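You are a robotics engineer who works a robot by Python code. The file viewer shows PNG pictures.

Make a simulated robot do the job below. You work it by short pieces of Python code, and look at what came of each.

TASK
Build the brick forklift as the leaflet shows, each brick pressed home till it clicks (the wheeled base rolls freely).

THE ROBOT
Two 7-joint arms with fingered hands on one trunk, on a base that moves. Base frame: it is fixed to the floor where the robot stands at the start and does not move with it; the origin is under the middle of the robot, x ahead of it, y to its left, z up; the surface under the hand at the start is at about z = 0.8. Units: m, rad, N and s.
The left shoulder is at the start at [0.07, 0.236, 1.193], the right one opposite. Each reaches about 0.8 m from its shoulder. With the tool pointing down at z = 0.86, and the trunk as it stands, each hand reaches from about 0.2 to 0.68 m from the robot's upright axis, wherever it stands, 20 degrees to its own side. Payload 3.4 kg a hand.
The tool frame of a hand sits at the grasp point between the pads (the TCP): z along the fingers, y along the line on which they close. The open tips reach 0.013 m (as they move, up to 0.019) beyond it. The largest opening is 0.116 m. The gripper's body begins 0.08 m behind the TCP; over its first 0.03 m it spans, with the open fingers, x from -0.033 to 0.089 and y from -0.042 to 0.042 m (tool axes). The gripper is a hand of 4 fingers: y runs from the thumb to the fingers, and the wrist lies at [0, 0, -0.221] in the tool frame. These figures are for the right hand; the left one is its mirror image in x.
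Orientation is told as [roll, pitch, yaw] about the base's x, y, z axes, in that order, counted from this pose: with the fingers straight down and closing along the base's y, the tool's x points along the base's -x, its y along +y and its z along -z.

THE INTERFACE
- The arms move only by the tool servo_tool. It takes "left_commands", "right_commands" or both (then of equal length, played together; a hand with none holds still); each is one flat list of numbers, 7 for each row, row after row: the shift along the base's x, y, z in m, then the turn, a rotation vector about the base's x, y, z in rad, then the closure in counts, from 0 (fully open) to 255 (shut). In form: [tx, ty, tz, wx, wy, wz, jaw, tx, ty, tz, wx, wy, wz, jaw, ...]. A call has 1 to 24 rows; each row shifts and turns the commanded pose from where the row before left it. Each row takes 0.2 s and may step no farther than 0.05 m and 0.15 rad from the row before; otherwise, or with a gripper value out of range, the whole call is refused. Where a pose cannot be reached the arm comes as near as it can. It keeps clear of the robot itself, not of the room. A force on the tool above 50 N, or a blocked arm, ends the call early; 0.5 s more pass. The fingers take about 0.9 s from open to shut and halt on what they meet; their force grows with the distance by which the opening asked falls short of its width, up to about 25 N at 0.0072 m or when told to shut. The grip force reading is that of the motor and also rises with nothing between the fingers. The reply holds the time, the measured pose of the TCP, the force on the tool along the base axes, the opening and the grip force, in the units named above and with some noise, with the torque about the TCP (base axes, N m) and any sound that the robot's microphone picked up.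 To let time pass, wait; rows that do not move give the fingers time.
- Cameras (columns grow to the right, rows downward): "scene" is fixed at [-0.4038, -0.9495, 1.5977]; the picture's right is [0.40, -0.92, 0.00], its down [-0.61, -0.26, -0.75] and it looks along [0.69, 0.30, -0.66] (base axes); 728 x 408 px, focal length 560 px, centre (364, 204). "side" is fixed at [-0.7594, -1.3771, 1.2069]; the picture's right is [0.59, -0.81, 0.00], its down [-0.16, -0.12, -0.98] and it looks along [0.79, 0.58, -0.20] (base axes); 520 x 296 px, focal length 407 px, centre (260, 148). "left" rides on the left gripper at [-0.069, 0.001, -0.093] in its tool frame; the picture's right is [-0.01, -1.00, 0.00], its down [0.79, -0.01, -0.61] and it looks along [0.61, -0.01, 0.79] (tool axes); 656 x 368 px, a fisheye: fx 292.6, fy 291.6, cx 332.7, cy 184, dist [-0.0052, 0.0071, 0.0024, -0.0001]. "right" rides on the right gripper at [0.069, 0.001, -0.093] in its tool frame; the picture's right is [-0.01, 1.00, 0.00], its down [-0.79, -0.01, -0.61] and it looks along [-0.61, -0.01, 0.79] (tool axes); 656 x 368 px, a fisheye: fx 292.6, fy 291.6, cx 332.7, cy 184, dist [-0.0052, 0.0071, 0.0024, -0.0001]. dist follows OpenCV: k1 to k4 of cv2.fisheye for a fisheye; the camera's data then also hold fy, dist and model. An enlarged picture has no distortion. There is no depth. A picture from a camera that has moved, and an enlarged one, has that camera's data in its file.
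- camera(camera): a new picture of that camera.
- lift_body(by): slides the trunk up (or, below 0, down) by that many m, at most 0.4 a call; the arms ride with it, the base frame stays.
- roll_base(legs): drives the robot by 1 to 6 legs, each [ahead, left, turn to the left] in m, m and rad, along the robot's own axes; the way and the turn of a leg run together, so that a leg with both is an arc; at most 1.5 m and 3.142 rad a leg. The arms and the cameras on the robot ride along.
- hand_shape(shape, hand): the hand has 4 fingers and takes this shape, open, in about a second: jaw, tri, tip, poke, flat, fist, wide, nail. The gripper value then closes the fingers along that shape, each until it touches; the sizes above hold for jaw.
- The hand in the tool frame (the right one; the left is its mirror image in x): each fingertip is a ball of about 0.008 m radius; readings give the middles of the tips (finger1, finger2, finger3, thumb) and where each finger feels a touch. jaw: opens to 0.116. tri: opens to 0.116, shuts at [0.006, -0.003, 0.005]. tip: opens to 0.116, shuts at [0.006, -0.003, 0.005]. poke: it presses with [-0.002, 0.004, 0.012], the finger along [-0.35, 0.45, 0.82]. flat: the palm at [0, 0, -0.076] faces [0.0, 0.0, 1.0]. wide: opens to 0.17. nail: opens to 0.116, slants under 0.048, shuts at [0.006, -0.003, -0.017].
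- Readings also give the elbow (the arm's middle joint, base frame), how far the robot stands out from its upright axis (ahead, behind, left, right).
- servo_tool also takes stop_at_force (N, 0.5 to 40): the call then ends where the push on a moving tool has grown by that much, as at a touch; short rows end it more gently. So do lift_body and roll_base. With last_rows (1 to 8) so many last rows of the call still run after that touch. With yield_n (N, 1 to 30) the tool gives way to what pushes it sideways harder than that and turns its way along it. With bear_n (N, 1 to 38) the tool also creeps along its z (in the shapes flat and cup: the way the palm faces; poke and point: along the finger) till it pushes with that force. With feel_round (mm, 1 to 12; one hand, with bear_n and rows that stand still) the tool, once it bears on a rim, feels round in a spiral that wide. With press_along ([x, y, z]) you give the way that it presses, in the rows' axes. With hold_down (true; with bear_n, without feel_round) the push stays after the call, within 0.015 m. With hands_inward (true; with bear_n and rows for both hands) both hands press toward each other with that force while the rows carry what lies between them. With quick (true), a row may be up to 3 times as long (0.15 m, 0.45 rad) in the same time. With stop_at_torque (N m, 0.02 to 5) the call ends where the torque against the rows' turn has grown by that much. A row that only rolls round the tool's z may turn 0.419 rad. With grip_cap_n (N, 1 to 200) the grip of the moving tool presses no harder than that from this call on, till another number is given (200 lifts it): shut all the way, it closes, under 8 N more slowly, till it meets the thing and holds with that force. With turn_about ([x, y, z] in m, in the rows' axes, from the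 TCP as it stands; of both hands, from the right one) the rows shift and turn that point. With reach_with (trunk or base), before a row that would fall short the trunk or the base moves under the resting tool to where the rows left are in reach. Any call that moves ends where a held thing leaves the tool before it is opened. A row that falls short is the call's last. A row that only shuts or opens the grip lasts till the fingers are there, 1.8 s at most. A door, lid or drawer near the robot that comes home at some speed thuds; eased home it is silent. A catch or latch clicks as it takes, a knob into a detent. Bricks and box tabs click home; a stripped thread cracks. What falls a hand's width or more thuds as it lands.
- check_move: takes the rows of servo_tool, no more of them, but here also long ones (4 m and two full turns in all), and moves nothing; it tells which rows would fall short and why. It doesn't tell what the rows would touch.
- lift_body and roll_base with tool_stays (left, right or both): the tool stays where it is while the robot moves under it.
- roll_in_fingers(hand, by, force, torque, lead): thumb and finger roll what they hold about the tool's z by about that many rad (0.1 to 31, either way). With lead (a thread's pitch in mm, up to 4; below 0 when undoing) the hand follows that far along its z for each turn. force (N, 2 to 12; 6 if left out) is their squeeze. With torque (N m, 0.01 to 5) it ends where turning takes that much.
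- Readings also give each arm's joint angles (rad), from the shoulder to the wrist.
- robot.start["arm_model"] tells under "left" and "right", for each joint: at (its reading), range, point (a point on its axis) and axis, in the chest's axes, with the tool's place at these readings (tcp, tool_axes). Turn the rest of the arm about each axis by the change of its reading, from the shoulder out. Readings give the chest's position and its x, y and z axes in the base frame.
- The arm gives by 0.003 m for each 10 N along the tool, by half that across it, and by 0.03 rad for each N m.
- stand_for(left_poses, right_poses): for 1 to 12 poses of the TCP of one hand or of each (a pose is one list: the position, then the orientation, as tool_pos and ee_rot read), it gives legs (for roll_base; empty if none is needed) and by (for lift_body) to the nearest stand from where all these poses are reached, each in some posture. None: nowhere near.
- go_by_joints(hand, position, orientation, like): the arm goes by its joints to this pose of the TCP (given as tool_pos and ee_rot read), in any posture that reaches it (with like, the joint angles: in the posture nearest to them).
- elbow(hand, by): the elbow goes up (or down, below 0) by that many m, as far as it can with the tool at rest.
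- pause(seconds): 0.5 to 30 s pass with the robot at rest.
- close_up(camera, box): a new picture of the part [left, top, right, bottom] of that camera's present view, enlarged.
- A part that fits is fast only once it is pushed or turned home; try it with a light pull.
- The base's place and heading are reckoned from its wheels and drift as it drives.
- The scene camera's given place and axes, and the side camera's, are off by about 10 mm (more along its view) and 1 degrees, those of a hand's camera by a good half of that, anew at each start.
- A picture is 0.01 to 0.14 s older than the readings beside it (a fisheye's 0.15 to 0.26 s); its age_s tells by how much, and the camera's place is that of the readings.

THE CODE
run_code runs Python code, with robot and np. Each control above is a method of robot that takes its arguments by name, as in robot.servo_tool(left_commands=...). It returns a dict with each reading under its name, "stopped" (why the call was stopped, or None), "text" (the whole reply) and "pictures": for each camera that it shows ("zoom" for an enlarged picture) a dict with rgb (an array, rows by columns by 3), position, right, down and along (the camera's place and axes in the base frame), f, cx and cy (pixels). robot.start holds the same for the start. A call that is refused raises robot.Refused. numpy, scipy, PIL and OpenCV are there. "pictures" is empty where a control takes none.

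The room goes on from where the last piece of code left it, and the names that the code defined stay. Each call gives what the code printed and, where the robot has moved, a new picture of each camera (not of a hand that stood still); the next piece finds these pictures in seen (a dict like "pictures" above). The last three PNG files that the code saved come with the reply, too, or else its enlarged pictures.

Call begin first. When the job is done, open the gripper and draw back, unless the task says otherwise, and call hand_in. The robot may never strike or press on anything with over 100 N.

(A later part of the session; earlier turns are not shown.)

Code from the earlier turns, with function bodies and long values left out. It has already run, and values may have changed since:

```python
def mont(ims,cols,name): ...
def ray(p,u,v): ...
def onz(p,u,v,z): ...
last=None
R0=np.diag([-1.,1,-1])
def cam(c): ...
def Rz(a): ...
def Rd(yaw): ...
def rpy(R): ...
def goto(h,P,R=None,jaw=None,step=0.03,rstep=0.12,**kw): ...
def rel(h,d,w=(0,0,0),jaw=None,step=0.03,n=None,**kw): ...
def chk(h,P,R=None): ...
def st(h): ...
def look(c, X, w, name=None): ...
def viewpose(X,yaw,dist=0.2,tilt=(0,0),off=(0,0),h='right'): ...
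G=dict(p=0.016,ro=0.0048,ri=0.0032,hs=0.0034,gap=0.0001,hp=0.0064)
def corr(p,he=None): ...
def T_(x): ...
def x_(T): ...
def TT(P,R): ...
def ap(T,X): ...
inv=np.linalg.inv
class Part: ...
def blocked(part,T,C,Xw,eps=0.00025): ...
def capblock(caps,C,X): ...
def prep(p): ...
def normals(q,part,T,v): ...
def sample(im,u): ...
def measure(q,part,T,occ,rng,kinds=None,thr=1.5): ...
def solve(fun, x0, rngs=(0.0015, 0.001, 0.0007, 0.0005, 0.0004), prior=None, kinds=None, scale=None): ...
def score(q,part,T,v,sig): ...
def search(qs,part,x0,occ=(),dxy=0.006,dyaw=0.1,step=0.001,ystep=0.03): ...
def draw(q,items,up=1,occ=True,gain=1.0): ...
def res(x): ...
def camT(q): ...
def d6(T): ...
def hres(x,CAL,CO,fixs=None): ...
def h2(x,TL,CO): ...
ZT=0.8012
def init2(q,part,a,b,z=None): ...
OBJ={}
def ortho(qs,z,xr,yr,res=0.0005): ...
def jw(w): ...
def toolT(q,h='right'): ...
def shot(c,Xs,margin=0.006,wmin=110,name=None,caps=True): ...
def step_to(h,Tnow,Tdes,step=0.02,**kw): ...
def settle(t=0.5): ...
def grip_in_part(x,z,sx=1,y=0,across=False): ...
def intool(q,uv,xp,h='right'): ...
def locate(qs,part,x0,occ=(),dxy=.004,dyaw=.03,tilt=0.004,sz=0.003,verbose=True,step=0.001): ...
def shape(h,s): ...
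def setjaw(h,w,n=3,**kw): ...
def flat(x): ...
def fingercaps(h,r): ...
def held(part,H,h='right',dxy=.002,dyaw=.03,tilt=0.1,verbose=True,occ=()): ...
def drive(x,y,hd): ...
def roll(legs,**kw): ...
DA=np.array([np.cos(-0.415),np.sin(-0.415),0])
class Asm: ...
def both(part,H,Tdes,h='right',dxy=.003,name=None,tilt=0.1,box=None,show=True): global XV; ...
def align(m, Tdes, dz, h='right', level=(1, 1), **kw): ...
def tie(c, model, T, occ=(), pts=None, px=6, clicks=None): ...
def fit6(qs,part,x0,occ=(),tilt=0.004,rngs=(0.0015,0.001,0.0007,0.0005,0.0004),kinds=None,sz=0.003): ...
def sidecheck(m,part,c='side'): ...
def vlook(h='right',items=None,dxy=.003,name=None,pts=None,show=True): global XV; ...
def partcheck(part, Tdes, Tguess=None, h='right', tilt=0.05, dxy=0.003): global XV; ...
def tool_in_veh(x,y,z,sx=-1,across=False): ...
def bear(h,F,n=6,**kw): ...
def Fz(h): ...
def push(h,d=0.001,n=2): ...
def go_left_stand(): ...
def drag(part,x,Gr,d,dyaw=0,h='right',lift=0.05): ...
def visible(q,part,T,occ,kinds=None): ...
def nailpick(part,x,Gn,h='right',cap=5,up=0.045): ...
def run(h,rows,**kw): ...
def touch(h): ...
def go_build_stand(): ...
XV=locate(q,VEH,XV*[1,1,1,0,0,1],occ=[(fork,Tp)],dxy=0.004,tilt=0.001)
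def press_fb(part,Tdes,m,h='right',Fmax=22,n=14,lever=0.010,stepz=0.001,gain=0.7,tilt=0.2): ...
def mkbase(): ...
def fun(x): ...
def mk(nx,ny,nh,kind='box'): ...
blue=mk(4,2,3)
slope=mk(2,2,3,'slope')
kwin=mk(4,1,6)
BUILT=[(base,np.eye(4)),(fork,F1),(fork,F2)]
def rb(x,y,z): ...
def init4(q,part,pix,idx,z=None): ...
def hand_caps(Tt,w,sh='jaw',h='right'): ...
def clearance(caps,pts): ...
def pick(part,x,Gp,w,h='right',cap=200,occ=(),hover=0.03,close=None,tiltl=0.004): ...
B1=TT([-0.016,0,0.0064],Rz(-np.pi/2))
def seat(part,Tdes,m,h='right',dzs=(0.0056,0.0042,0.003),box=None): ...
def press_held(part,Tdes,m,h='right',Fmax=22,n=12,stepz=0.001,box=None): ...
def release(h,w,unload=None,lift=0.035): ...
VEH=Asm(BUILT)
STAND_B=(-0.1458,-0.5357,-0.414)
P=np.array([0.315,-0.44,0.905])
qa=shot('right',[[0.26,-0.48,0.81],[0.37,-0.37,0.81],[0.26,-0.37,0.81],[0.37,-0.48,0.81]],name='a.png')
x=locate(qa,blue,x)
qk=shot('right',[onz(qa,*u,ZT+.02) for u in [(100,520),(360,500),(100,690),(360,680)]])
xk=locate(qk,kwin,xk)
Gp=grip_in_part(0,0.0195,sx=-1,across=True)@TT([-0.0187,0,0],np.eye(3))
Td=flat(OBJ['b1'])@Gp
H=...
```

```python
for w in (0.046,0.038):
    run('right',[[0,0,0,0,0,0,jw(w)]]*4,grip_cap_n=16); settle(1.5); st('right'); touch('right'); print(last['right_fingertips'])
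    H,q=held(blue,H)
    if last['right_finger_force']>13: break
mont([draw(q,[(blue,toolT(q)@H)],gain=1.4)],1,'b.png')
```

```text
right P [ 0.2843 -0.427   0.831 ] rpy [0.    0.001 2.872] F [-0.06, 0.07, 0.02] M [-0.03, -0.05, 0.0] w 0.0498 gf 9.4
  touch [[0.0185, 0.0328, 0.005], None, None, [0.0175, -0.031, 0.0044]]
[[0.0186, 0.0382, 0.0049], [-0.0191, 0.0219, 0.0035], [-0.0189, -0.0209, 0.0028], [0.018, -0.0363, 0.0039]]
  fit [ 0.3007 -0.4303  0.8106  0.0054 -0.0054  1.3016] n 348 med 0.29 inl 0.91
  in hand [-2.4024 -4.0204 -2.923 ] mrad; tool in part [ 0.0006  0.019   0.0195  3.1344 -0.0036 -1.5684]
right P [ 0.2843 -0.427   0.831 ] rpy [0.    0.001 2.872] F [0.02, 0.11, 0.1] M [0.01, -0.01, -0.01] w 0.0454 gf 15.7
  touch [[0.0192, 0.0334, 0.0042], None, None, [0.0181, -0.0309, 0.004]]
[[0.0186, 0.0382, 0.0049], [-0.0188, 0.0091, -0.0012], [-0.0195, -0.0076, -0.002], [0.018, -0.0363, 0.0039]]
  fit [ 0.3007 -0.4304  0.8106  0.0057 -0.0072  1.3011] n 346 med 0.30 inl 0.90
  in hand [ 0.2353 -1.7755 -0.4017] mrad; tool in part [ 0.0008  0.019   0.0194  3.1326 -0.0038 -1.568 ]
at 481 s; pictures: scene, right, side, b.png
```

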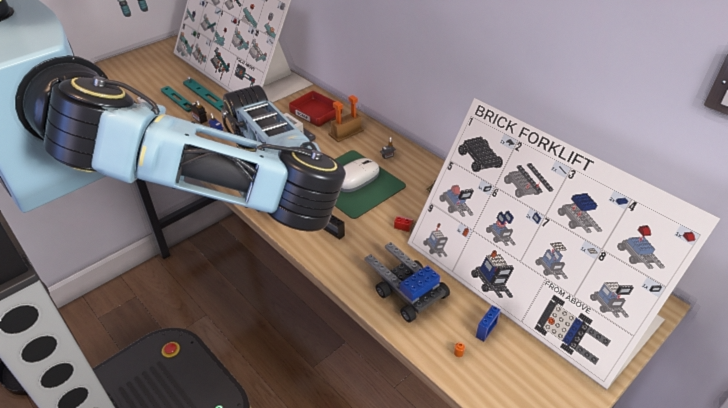

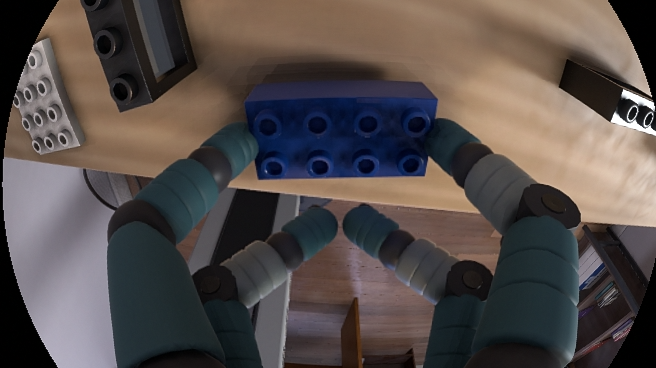

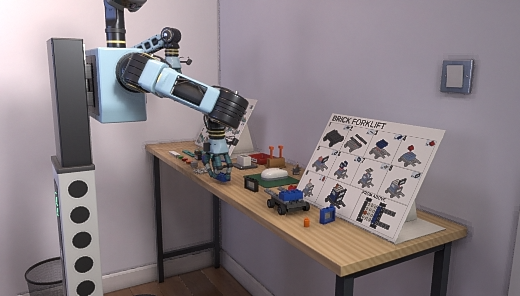

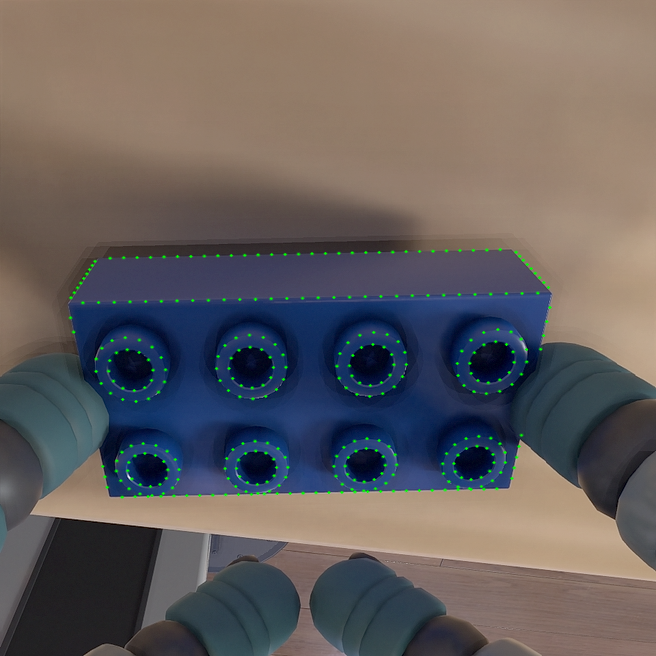

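```python
B2=TT([0.016,0,0.0064],Rz(-np.pi/2))
rel('right',[0,0,0.085],step=0.012); goto('right',rb(0.42,-0.13,0.925),Rd(1.06),step=0.015,rstep=0.1)
def back_to_build():
    x0,y0,h0=last['robot x, y, heading']
    if abs(STAND_B[2]-h0)>0.05: roll([[0,0,STAND_B[2]-h0]])
    a,l,t=drive(*STAND_B); roll([[a,l,t]])
back_to_build(); st('right')
def refind(part,H,h='right'):
    global XV
    q=shot(h,ap(T_(XV),VEH.X),margin=0.015); XV=locate(q,VEH,XV*[1,1,1,0,0,1],occ=[(part,toolT(q,h)@H)] if part else [],dxy=0.015,dyaw=0.03,step=0.0015); return q
Td=T_(XV)@TT([0.03,0,0.05],np.eye(3))@B2@inv(H)
goto('right',[*Td[:2,3],0.925],Td[:3,:3],step=0.012); goto('right',Td[:3,3],step=0.01); settle()
refind(blue,H)
m=both(blue,H,B2,name='a.png')
```

```text
robot [-0.1487, -0.5416, -0.42] None right_touch: [[0.0188, 0.0322, 0.0052], -, -, [0.0184, -0.0306, 0.0044]]
right P [ 0.1809 -0.8272  0.9257] rpy [-0.001  0.002  1.061] F [0.2, -0.3, -0.4] M [-0.01, 0.01, 0.01] w 0.0456 gf 16.0
  fit [ 0.1884 -0.7851  0.8341 -0.0038  0.0024  1.0644] n 449 med 0.29 inl 0.92
  fit [ 0.2187 -0.7423  0.8907 -0.     -0.0045 -0.5027] n 352 med 0.22 inl 0.90
  fit [ 0.1884 -0.7851  0.8341 -0.0044  0.0024  1.0644] n 449 med 0.26 inl 0.91
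  part off its seat (vehicle axes) mm [36.01 -6.05 50.2 ] mrad [-0.2 -2.4  3.7]
at 495 s; pictures: scene, right, left, side, a.png
```

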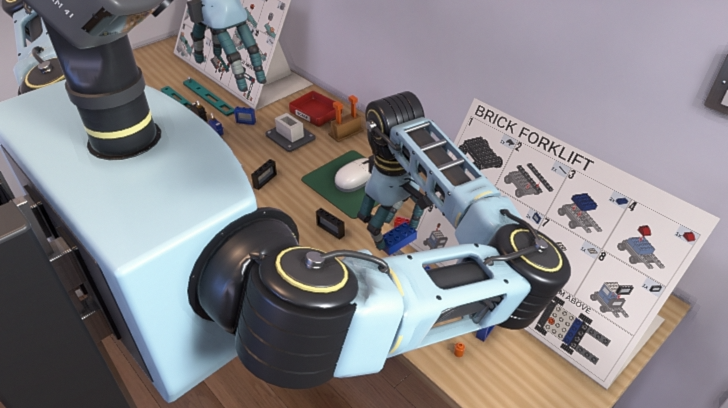

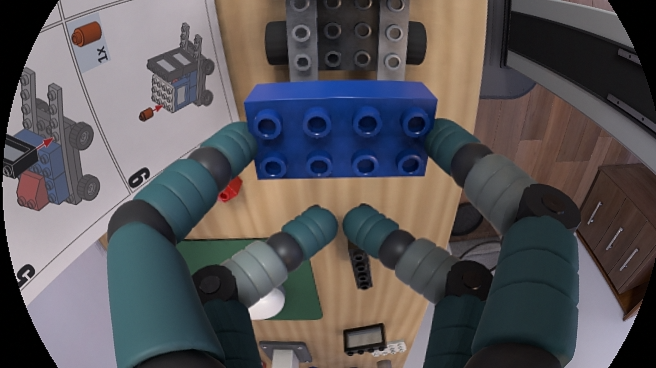

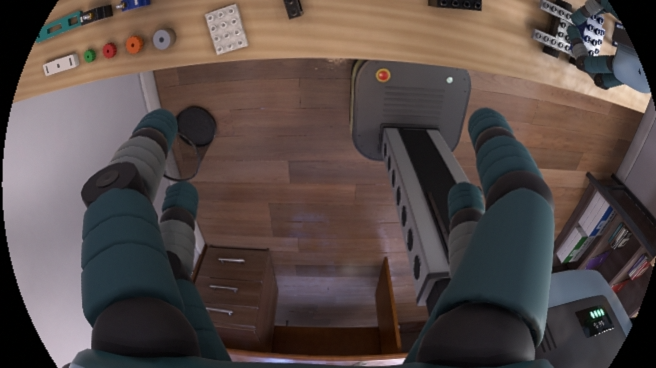

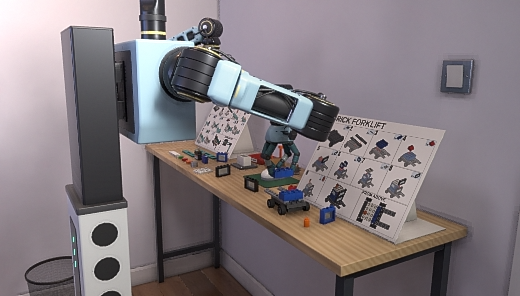

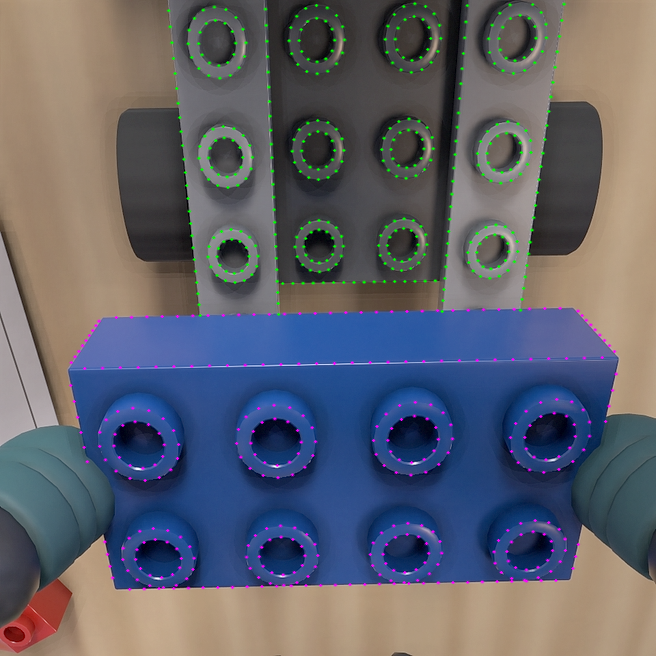

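```python
SH=TT([0.002,0,0],np.eye(3))
align(m,SH@B2,0.028,step=0.006); settle(0.8)
m=both(blue,m['H'],B2)
align(m,SH@B2,0.009,step=0.003,stop_at_force=2.5); settle(0.8)
m=both(blue,m['H'],B2); st('right')
qs=tie('side',VEH,m['Tv'],[(blue,m['Tp'])],px=20)
mont([m['im'],sidecheck(m,blue)],2,'a.png')
```

```text
move mm [-21.6387 -26.8967 -22.1929] mrad [-1.9826  1.27   -3.7238]
  fit [ 0.1977 -0.7682  0.8687 -0.0026 -0.004  -0.5016] n 349 med 0.19 inl 0.91
  fit [ 0.1887 -0.7853  0.8342 -0.0042 -0.0015  1.0656] n 515 med 0.34 inl 0.88
  part off its seat (vehicle axes) mm [ 3.36  0.22 28.07] mrad [0.2 4.  3.6]
  move mm [ -0.3602  -1.4105 -18.9928] mrad [ 3.4742 -2.1049 -3.5757]
  fit [ 0.1978 -0.7694  0.8493  0.0034 -0.004  -0.5037] n 336 med 0.22 inl 0.95
  fit [ 0.1899 -0.7848  0.8341 -0.0043 -0.0015  1.0638] n 460 med 0.42 inl 0.85
  part off its seat (vehicle axes) mm [1.34 0.49 8.77] mrad [ 0.3 -2.   3.2]
right P [ 0.2065 -0.7553  0.8685] rpy [0.002 0.005 1.069] F [0.24, -0.08, -0.38] M [0.01, -0.02, 0.03] w 0.0456 gf 15.9
  tied side (np.float64(8.0), np.float64(-3.0)) n 816 med 0.59 inl 0.77
  tied side (np.float64(0.0), np.float64(0.0)) n 825 med 0.62 inl 0.76
at 500 s; pictures: scene, right, side, a.png
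```

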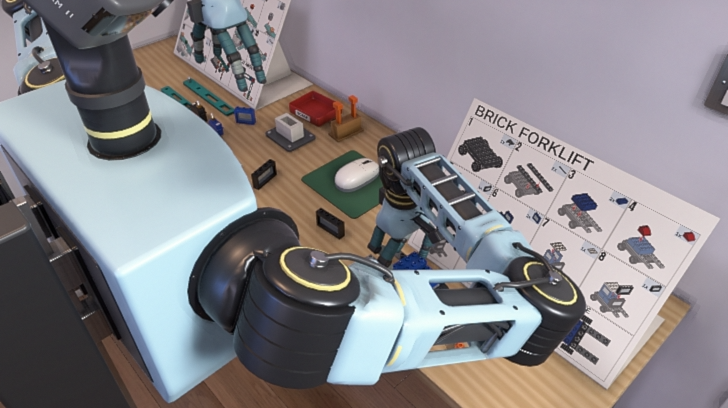

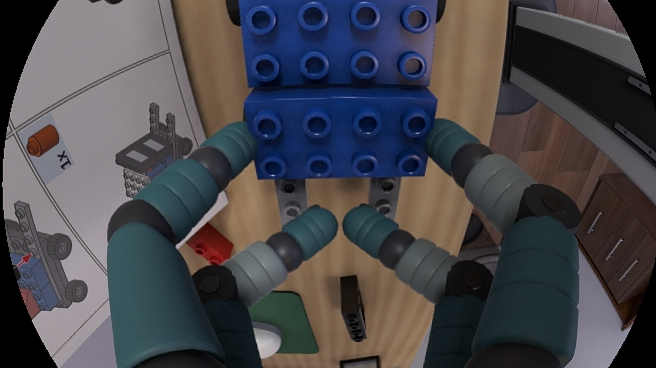

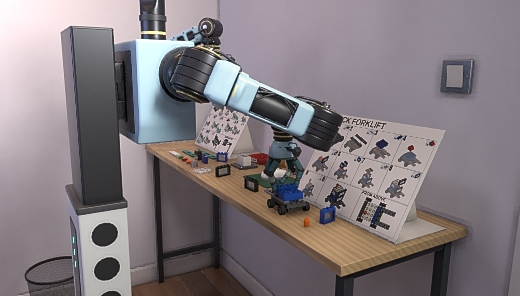

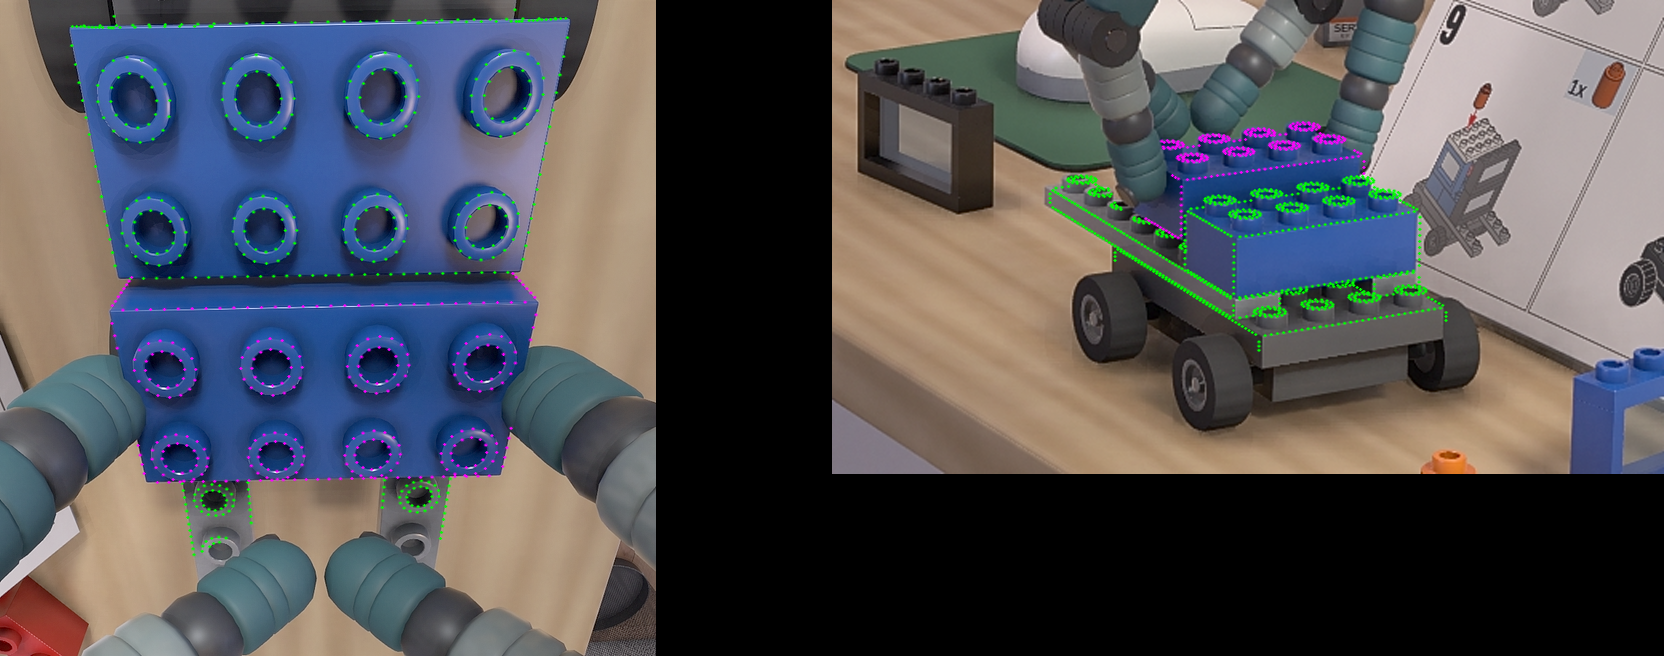

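```python
m=seat(blue,TT([0.00015,0,0],np.eye(3))@B2,m,dzs=(0.007,0.0054,0.0042,0.003))
c=False
if np.abs(m['e'][:2]).max()<0.0008: m,c=press_held(blue,B2,m,Fmax=18)
touch('right')
mont([m['im'],sidecheck(m,blue)],2,'a.png')
```

```text
move mm [-0.0889 -1.3119 -1.774 ] mrad [ 0.0156  0.0005 -3.2368]
  part off its seat (vehicle axes) mm [0.21 0.12 7.02] mrad [ 0.1  0.3 -5.7]
   F [-0.2  0.  -0.2]
  move mm [-0.0871 -0.1856 -1.6221] mrad [-0.0257 -0.0097  5.7467]
  part off its seat (vehicle axes) mm [ 0.32 -0.51  5.21] mrad [1.3 2.6 3.3]
   F [ 0.  -0.1 -0.2]
  move mm [-0.5475 -0.0623 -1.0101] mrad [ 0.0081  0.0041 -3.3018]
  part off its seat (vehicle axes) mm [-0.32 -0.14  4.77] mrad [2.4 4.3 3.4]
   F [-0.   0.3 -0.1]
  move mm [ 0.0956  0.3179 -1.7649] mrad [ 0.0103  0.0019 -3.3839]
  part off its seat (vehicle axes) mm [-0.02  0.    3.4 ] mrad [-3.3  0.9 -1.2]
   F [ 1.  -0.3  0.9]
 F [ 0.6 -0.   3. ] w 0.0459  part off its seat (vehicle axes) mm [0.15 0.   3.14] mrad [-2.3  3.2 -1.2]
      tool in part [ 0.0006  0.019   0.0191  3.1362 -0.0034 -1.5683]
 F [ 1.2 -0.7  5.6] w 0.0459  part off its seat (vehicle axes) mm [0.13 0.   2.97] mrad [-4.1  4.5 -1.2]
      tool in part [ 0.0005  0.019   0.0189  3.1355 -0.0025 -1.568 ]
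 F [ 0.2 -0.1  6.1] w 0.0459  part off its seat (vehicle axes) mm [ 0.13 -0.    2.91] mrad [-2.8  4.8 -1.5]
      tool in part [ 0.0006  0.019   0.0188  3.1356 -0.0024 -1.5678]
 F [-0.1 -0.   8.2] w 0.0456  part off its seat (vehicle axes) mm [0.11 0.   2.8 ] mrad [-2.4  8.9 -1.5]
      tool in part [ 0.0007  0.019   0.0186  3.1365  0.0016 -1.5679]
 F [ 1.  -0.7  8.9] w 0.0456  part off its seat (vehicle axes) mm [0.18 0.04 2.69] mrad [-1.   7.6 -0.8]
      tool in part [ 0.0006  0.019   0.0186  3.1384  0.0005 -1.5682]
 F [ 1.1 -0.6 10.2] w 0.0456  part off its seat (vehicle axes) mm [0.13 0.03 1.71] mrad [ 1.8 71.1 -0.3]
      tool in part [ 0.0006  0.0187  0.0195  3.1368  0.0616 -1.5679]
 F [ 1.  -0.7  9.9] w 0.0456  part off its seat (vehicle axes) mm [0.04 0.04 0.82] mrad [ 3.5 44.  -0.7]
      tool in part [ 0.0006  0.0189  0.0189  3.1371  0.0371 -1.5677]
 F [ 1.  -0.8 10.3] w 0.0456  part off its seat (vehicle axes) mm [0.08 0.05 0.29] mrad [ 3.4 22.7 -0.5]
      tool in part [ 0.0006  0.019   0.0186  3.1372  0.0152 -1.5682]
  > heard: click
 F [-0.  -0.1 12.5] w 0.0453  part off its seat (vehicle axes) mm [ 0.11  0.01 -0.15] mrad [ 0.8 -0.4 -1.1]
      tool in part [ 0.0009  0.019   0.0179  3.1341 -0.0092 -1.568 ]
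  touch [[0.0189, 0.0325, 0.0045], None, None, [0.0186, -0.0321, 0.0037]]
  tied side (np.float64(0.0), np.float64(-4.0)) n 770 med 0.64 inl 0.72
at 525 s; pictures: scene, right, side, a.png
```

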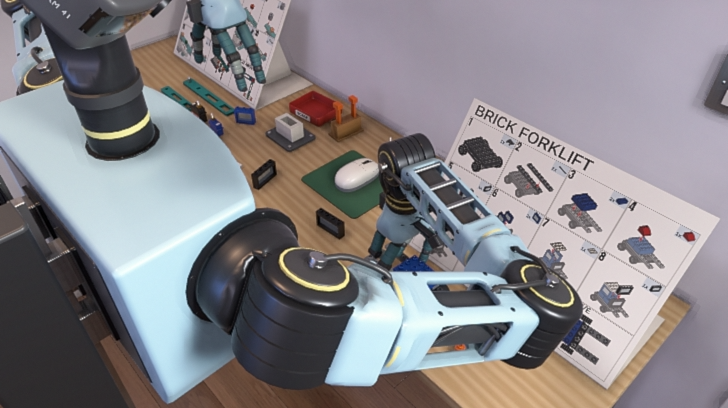

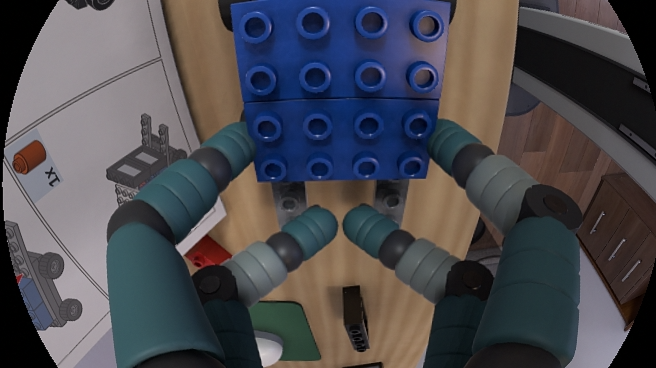

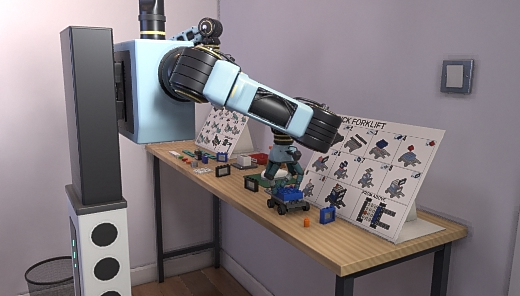

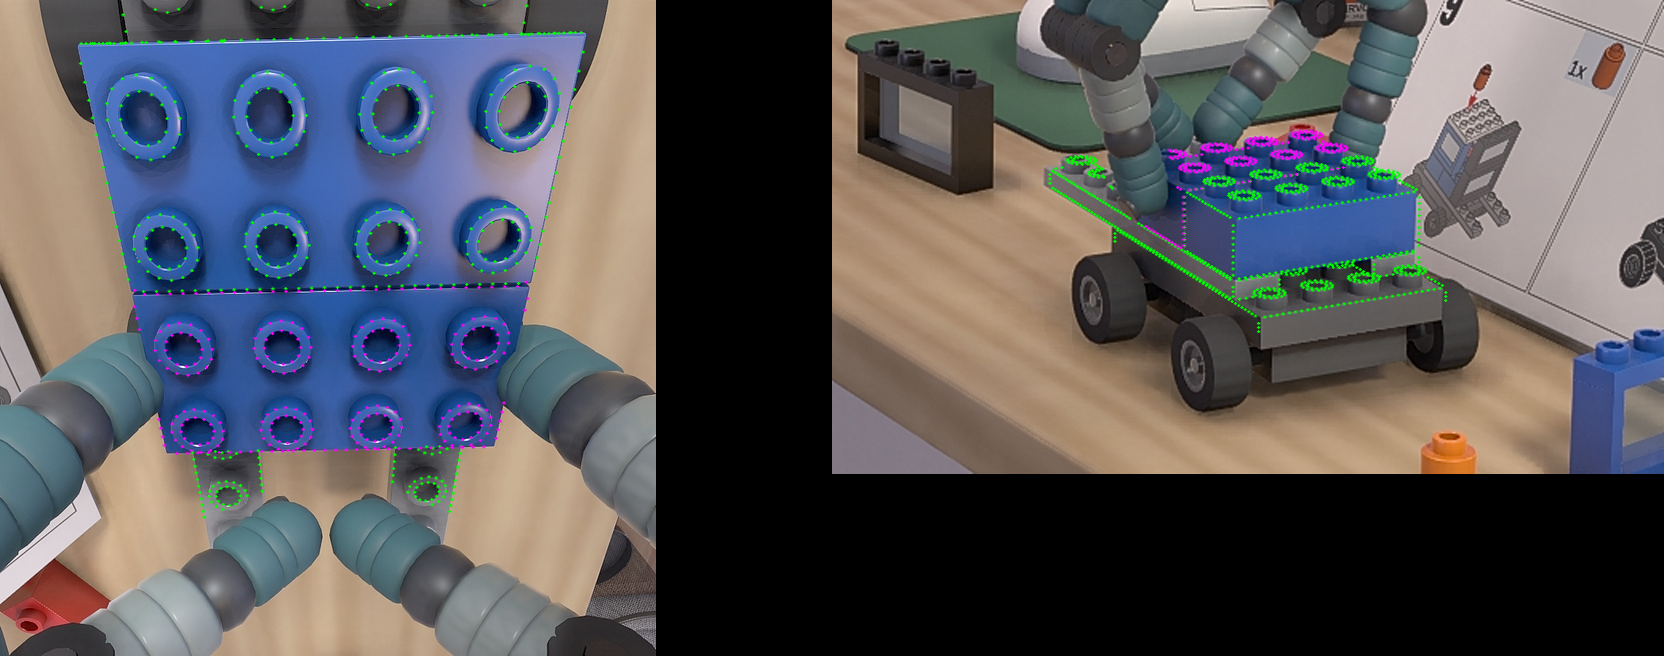

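```python
release('right',0.078,unload=0.0052)
m=partcheck(blue,B2); im1=m['im']
BUILT.append((blue,B2)); VEH=Asm(BUILT)
Td=T_(XV)@tool_in_veh(0.10,-0.03,0.085); goto('right',Td[:3,3],Rz(-0.9)@Td[:3,:3]); settle()
qa=shot('right',ap(T_(XV),[[0.09,-0.13,-0.03],[0.17,-0.05,-0.01],[0.09,-0.05,-0.03],[0.17,-0.13,-0.01]]))
mont([im1,qa],2,'a.png')
```

```text
unloaded [-0.8  0.2 -0.4]
  touch None
  off its seat mm [ 0.06  0.05 -0.14] mrad [ 1.9  0.2 -0.5] | n 707 319 inl 0.98 0.97
at 535 s; pictures: scene, right, side, a.png
```

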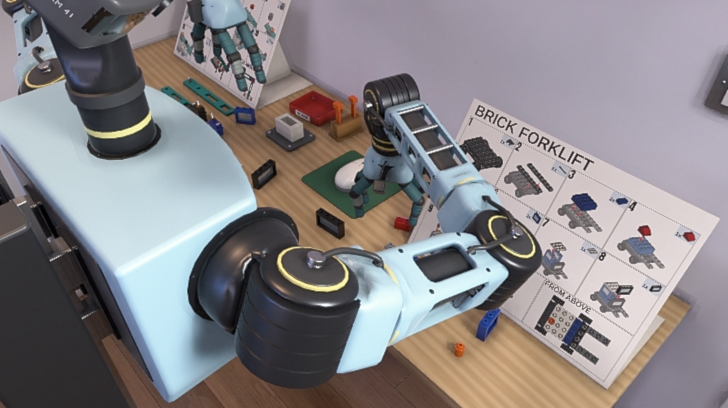

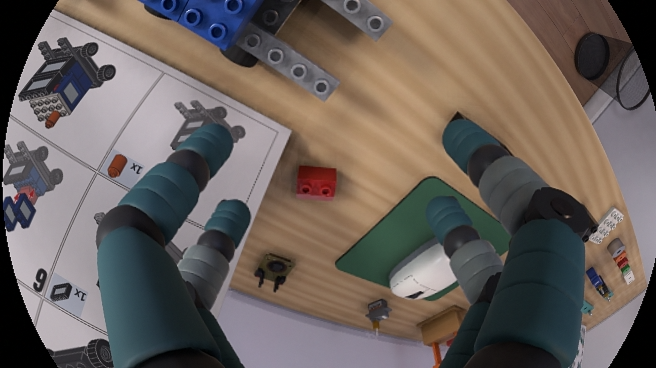

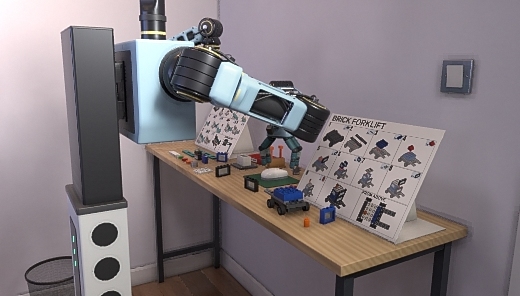

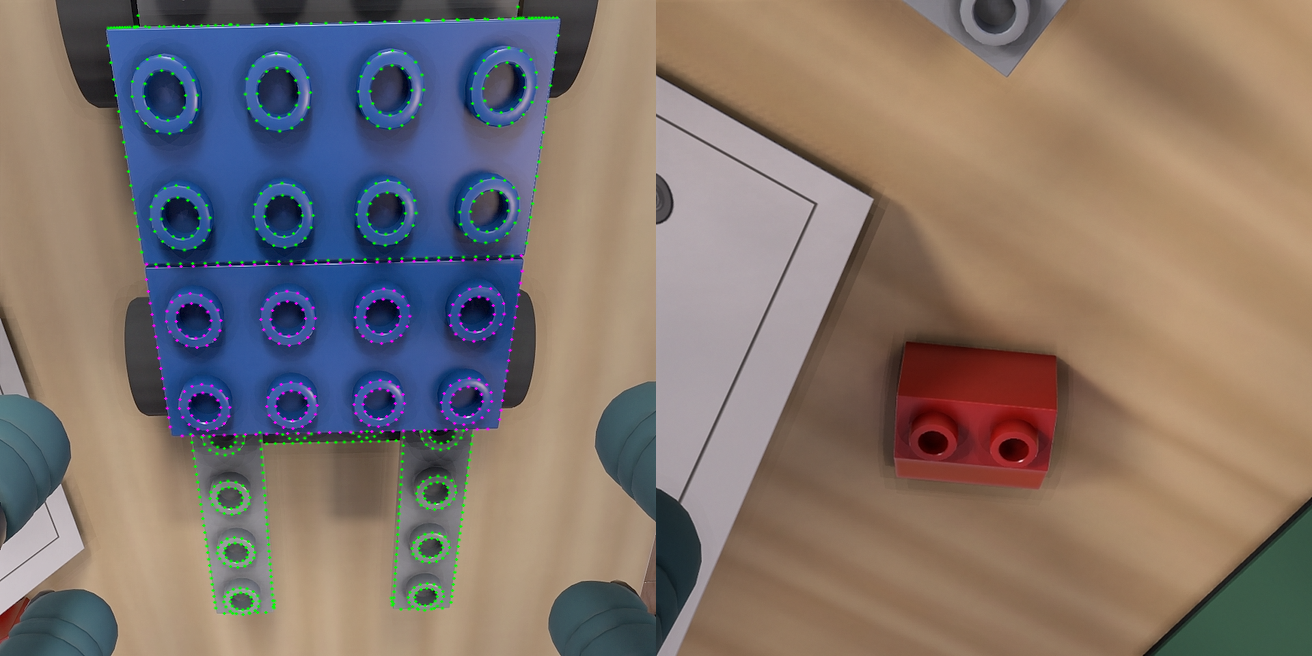

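```python
x=init4(qa,slope,[(277,440),(358,449)],[0,1]); x=locate(qa,slope,x); OBJ['red']=x
pr=corr(dict(cam('right'),cam='right'))
C0=onz(qa,217,199,ZT); C1=onz(qa,0,76,ZT); C1=onz(pr,60,12,ZT); e=(C1-C0)/np.linalg.norm(C1-C0); nrm=np.array([-e[1],e[0],0]); nrm*=np.sign(nrm@DA)
# leaflet's left edge lies in the plane through C0 square to e
d=ray(pr,215,320); t=((C0-pr['position'])@e)/(d@e); E=pr['position']+t*d; up=(E-C0)/np.linalg.norm(E-C0); print(C0,e,E,'lean',np.degrees(np.arccos(up[2])))
LEAF=np.array([C0+a*e+b*up for a in np.arange(0,0.44,0.004) for b in np.arange(0,0.3,0.004)])
LEAFV=ap(inv(T_(XV)),LEAF)
print('slope in vehicle frame',x_(inv(T_(XV))@T_(x)))
for sx in (1,-1):
  for pair in (1,-1):
    Gp=grip_in_part(-0.004,0.0195,sx=sx)@TT([-0.0187*pair,0,0],np.eye(3)); Td=flat(x)@Gp
    print(sx,pair,rpy(Td[:3,:3]),clearance(hand_caps(Td,0.042),LEAF),clearance(hand_caps(Td,0.042),ap(T_(XV),VEH.X)).min())
mont([draw(qa,[(slope,T_(x))],gain=1.3)],1,'a.png')
```

```text
fit [ 0.3515 -0.7135  0.8015 -0.0133 -0.0008  0.0233] n 151 med 0.25 inl 0.93
[ 0.3049 -0.7382  0.8012] [-0.4256 -0.9049  0.    ] [ 0.3786 -0.7729  0.9284] lean 32.63752354489477
slope in vehicle frame [ 0.142  -0.1075 -0.0333 -0.0131  0.0051 -1.039 ]
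1 1 [ 0.      0.     -3.1182] [  4.8 -10.   -6.6   4.   45.8  77.   57.6  68.4] 48.8
1 -1 [ 0.      0.     -3.1182] [33.2 17.9  4.4 -9.4 57.3 68.4 80.5 72.9] 82.2
-1 1 [0.     0.     0.0233] [57.3 68.4 80.5 72.9 33.2 17.9  4.4 -9.4] 82.2
-1 -1 [0.     0.     0.0233] [ 45.8  77.   57.6  68.4   4.8 -10.   -6.6   4. ] 48.8
at 535 s; pictures: a.png
```

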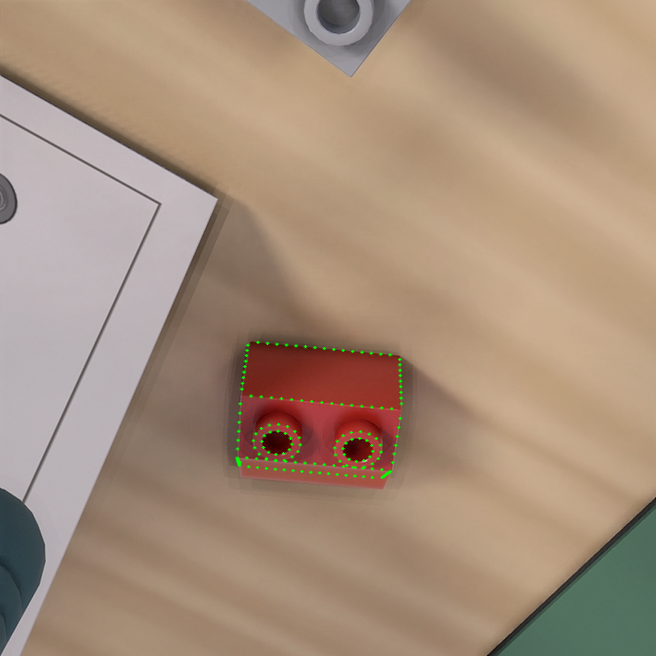

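```python
def body_caps(Tt,h='right'):
    s=1 if h=='right' else -1
    return [(ap(Tt,[0,0,-0.12]),ap(Tt,[0,0,-0.22]),0.052),(ap(Tt,[s*0.076,0,-0.098]),ap(Tt,[s*0.078,0,-0.104]),0.022)]
x=OBJ['red']
Gd=grip_in_part(-0.008,0.034,sx=-1,across=True)@TT([-0.0187,0,0],np.eye(3)); Td=flat(x)@Gd
print(rpy(Td[:3,:3]),clearance(hand_caps(Td,0.004)+body_caps(Td),LEAF))
for dy in (0.025,0.035):
  for dx in (0,-0.01):
    x2=x_(flat(x)@TT([dx,dy,0],np.eye(3))); Gp=grip_in_part(-0.004,0.0195,sx=-1)@TT([-0.0187,0,0],np.eye(3)); T2=flat(x2)@Gp
    print(dx,dy,clearance(hand_caps(T2,0.042)+body_caps(T2),LEAF),T2[:3,3])
print('pad',[onz(pr,*u,ZT) for u in [(432,177),(336,263)]],'mouse',onz(pr,395,270,ZT+.01))
```

```text
[0.     0.     1.5941] [23.9 41.9 60.7 71.6 67.8 79.2 35.5 43.2 36.9  7.3]
0 0.025 [79.7 92.3 99.1 96.8 34.2 31.   3.2  1.2 33.2 77.7] [ 0.3656 -0.6882  0.821 ]
-0.01 0.025 [76.  92.8 93.3 94.6 25.7 23.  -0.9 -2.9 34.1 83.2] [ 0.3556 -0.6884  0.821 ]
0 0.035 [ 88.8 101.9 107.2 106.4  38.2  36.2  11.7   9.7  42.8  84.7] [ 0.3653 -0.6782  0.821 ]
-0.01 0.035 [ 85.4 102.3 101.7 104.3  30.2  28.2   8.8   6.8  43.5  89.8] [ 0.3553 -0.6784  0.821 ]
pad [array([ 0.3314, -0.6111,  0.8012]), array([ 0.4664, -0.6777,  0.8012])] mouse [ 0.4591 -0.6098  0.8112]
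at 535 s; pictures: none, as the robot has not moved
```

```python
Gd=TT([-0.008,0,0.033],Rz(1.30-0.0233)@R0)@TT([-0.0187,0,0],np.eye(3)); Td=flat(x)@Gd
print(rpy(Td[:3,:3]),clearance(hand_caps(Td,0.004)+body_caps(Td),LEAF))
goto('right',Td[:3,3]+[0,0,0.075],Td[:3,:3],jaw=247); goto('right',Td[:3,3]+[0,0,0.025]); settle()
q=shot('right',ap(flat(x),slope.X)); x=locate(q,slope,x*[1,1,1,0,0,1]); Td=flat(x)@Gd; Td[2,3]+=0.005
step_to('right',toolT(q),Td,step=0.005,stop_at_force=3)
rel('right',[0,0,-0.009],n=18,stop_at_force=2.0); rel('right',[0,0,-0.0006],n=2); settle(); st('right'); touch('right')
d=flat(x)[:3,1]*0.039
rel('right',d,n=24); settle(); st('right'); touch('right')
rel('right',[0,0,0.012],n=4); rel('right',[0,0,0.04]); setjaw('right',0.042)
x=x+np.r_[d,0,0,0]; Gr=grip_in_part(-0.004,0.0195,sx=-1)@TT([-0.0187,0,0],np.eye(3)); Td=flat(x)@Gr
goto('right',Td[:3,3]+[0,0,0.07],Td[:3,:3]); settle()
q=shot('right',ap(flat(x),slope.X),margin=0.015); x=locate(q,slope,x*[1,1,1,0,0,1],dxy=0.008,dyaw=0.3)
mont([draw(q,[(slope,T_(x))],gain=1.3)],1,'a.png')
```

```text
[0.  0.  1.3] [27.6 50.  65.5 78.5 68.8 71.  33.2 33.3 34.2 20.2]
  fit [ 0.3533 -0.7123  0.8021  0.001  -0.0369  0.0306] n 107 med 0.48 inl 0.66
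  move mm [  0.4352  -1.2343 -19.4771] mrad [-1.0073 -4.1098  4.4565]
  STOPPED stopped in row 17 (right hand): the force on the tool changed by as much as was asked; the commanded pose now 
right P [ 0.3498 -0.6954  0.8323] rpy [-0.002 -0.004  1.3  ] F [0.28, 0.45, 0.83] M [-0.03, -0.03, 0.01] w 0.0032 gf 0.1
  touch [None, None, None, [0.0226, -0.0106, 0.0132]]
right P [ 0.3495 -0.6576  0.8322] rpy [-0.002 -0.004  1.3  ] F [0.24, -0.02, 0.9] M [0.01, -0.03, -0.02] w 0.0038 gf 0.0
  touch None
  fit [ 0.3535 -0.6799  0.801  -0.0023 -0.0511 -0.2139] n 152 med 0.51 inl 0.75
at 558 s; pictures: scene, right, side, a.png
```

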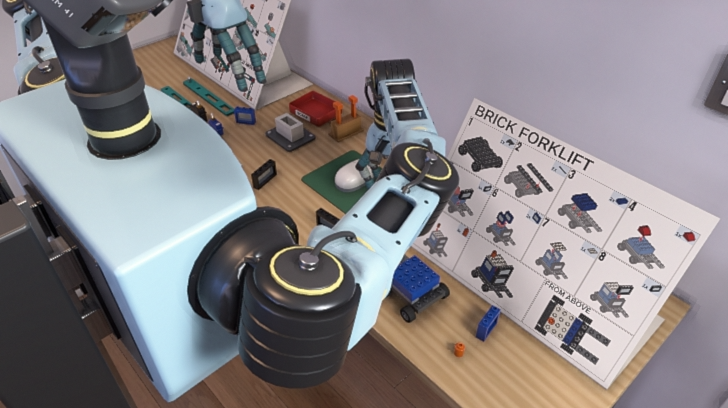

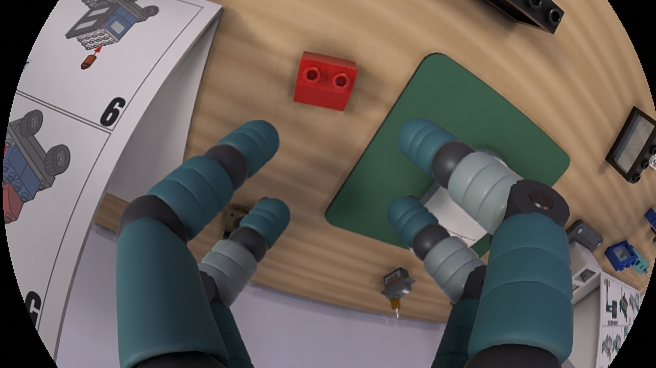

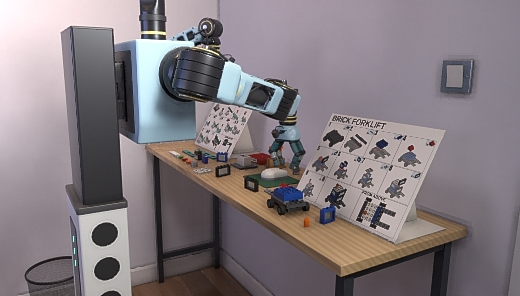

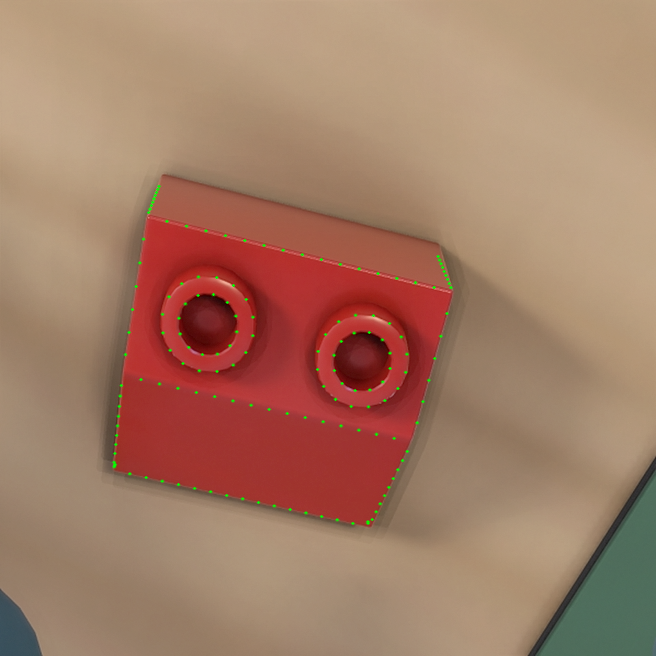

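```python
for lip in (0.0034,0.0045,0.0055,0.0064,0.0075):
    G['lip']=lip; sl=mk(2,2,3,'slope'); x1,i1=fit6([q],sl,x*[1,1,1,0,0,1],tilt=0.002); x2,i2=fit6([qa],sl,OBJ['red']*[1,1,1,0,0,1],tilt=0.002); print(lip,x1,i1['med'],i1['inl'],'|',x2[2:5],i2['med'],i2['inl'])
G['lip']=0.0064; slope=mk(2,2,3,'slope'); x,i=fit6([q],slope,x*[1,1,1,0,0,1],tilt=0.002)
Td=flat(x)@Gr; print(rpy(Td[:3,:3]),clearance(hand_caps(Td,0.042)+body_caps(Td),LEAF))
pr2=corr(dict(cam('right'),cam='right'))
print('pad',[onz(pr2,*u,ZT) for u in [(435,54),(326,213)]],'mouse',onz(pr2,420,215,ZT+.01),onz(pr2,480,148,ZT+.01),'other',onz(pr2,235,210,ZT+.01))
for A,B,r in hand_caps(Td,0.042)[::2]: print(A,B)
mont([draw(q,[(slope,T_(x))],gain=1.3)],1,'a.png')
```

```text
0.0034 [ 0.3535 -0.6799  0.801  -0.0012 -0.0508 -0.214 ] 0.49080647784391784 0.7516339869281046 | [ 0.8016 -0.0119 -0.0006] 0.2667098589525909 0.9066666666666666
0.0045 [ 0.3531 -0.6798  0.801  -0.0012 -0.0362 -0.2146] 0.41332526192718 0.8910256410256411 | [ 0.8019 -0.0006 -0.0026] 0.25394676553979656 0.869281045751634
0.0055 [ 0.3528 -0.6798  0.8009 -0.0017 -0.0219 -0.2152] 0.31475432407159776 0.9230769230769231 | [ 0.8018 -0.0006 -0.0197] 0.32744781028937997 0.8095238095238095
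0.0064 [ 0.3526 -0.6797  0.8007 -0.0019 -0.0082 -0.216 ] 0.25760922169175854 0.8947368421052632 | [ 0.8015 -0.0007 -0.003 ] 0.2507309295577172 0.9285714285714286
0.0075 [ 0.3524 -0.6797  0.8002 -0.0039  0.0058 -0.2157] 0.26254641162538245 0.9411764705882353 | [ 0.8006 -0.0019  0.0074] 0.32076023861198777 0.9285714285714286
[ 0.     0.    -0.216] [ 91.5 100.9 104.   98.8  24.7  22.7   9.9   7.9  38.   92.8]
pad [array([ 0.3312, -0.612 ,  0.8012]), array([ 0.4635, -0.6779,  0.8012])] mouse [ 0.4563 -0.602   0.8112] [ 0.3915 -0.5687  0.8112] other [ 0.4529 -0.7507  0.8112]
[ 0.3546 -0.6505  0.8152] [ 0.3605 -0.6232  0.8591]
[ 0.3917 -0.6586  0.8152] [ 0.3977 -0.6314  0.8591]
[ 0.3793 -0.7153  0.8152] [ 0.3733 -0.7425  0.8591]
[ 0.3421 -0.7071  0.8152] [ 0.3362 -0.7344  0.8591]
at 558 s; pictures: a.png
```

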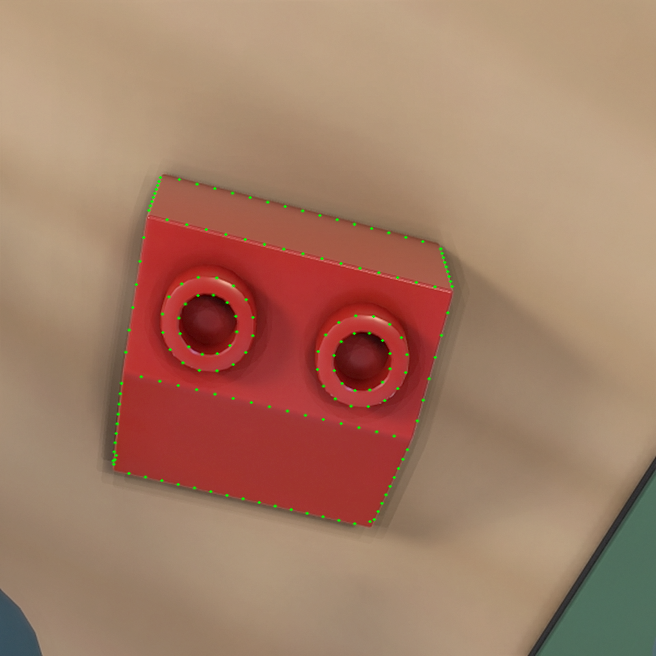

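```python
G['lip']=0.0068; slope=mk(2,2,3,'slope'); OBJ['red']=x
Gr=grip_in_part(-0.001,0.0195,sx=-1)@TT([-0.0187,0,0],np.eye(3))
H=pick(slope,OBJ['red'],Gr,0.042,cap=18,close=0.010)
if H is not None:
    print(last['right_fingertips'])
    rel('right',[0,0,0.010],n=5); settle(2); st('right'); touch('right'); print(last['right_fingertips'])
    H,q=held(slope,H); mont([draw(q,[(slope,toolT(q)@H)],gain=1.4)],1,'b.png')
```

```text
fit [ 0.3515 -0.6793  0.8006 -0.003  -0.0028 -0.2181] n 169 med 0.37 inl 0.78
  move mm [ -1.007   -3.0853 -26.6906] mrad [-1.855  -4.2232 -9.5098]
  fit [ 0.3518 -0.6809  0.8004 -0.0025 -0.0059 -0.2161] n 168 med 0.34 inl 0.82
  move mm [ 0.7128 -0.3312 -3.6744] mrad [3.2789 0.6147 9.1541]
  fit [ 0.3509 -0.6817  0.8011 -0.0024 -0.006  -0.2169] n 168 med 0.34 inl 0.79
  tool in part [ 0.0181 -0.0007  0.02   -3.1397 -0.0056  3.141 ]
right P [ 0.3691 -0.6851  0.8209] rpy [-0.004  0.002 -0.218] F [-0.08, -0.03, -0.09] M [0.0, -0.01, -0.04] w 0.0191 gf 17.9
  touch [[0.0188, 0.0182, 0.0051], None, None, [0.0179, -0.0143, 0.005]]
  fit [ 0.351  -0.6809  0.8017 -0.0304 -0.0065 -0.2168] n 144 med 0.36 inl 0.79
  tool in part [ 0.0181 -0.002   0.0194  3.1155 -0.0062  3.141 ]
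[[0.0199, 0.0229, 0.0054], [-0.0193, 0.0063, 0.0015], [-0.019, -0.0039, 0.0001], [0.0189, -0.0173, 0.004]]
right P [ 0.3709 -0.6857  0.8297] rpy [-0.004  0.002 -0.218] F [0.06, -0.03, 0.01] M [-0.02, -0.02, 0.0] w 0.0191 gf 17.8
  touch [[0.0192, 0.0182, 0.0057], None, None, [0.0184, -0.0136, 0.0042]]
[[0.0199, 0.0229, 0.0054], [-0.0193, 0.0063, 0.0015], [-0.019, -0.0039, 0.0001], [0.0189, -0.0173, 0.004]]
  fit [ 0.3537 -0.6797  0.8105 -0.0274 -0.007  -0.2161] n 144 med 0.40 inl 0.73
  in hand [ 1.1001 -1.5463 -0.0162] mrad; tool in part [ 0.0181 -0.002   0.0195  3.1166 -0.0077  3.141 ]
at 570 s; pictures: scene, right, side, a.png, b.png
```

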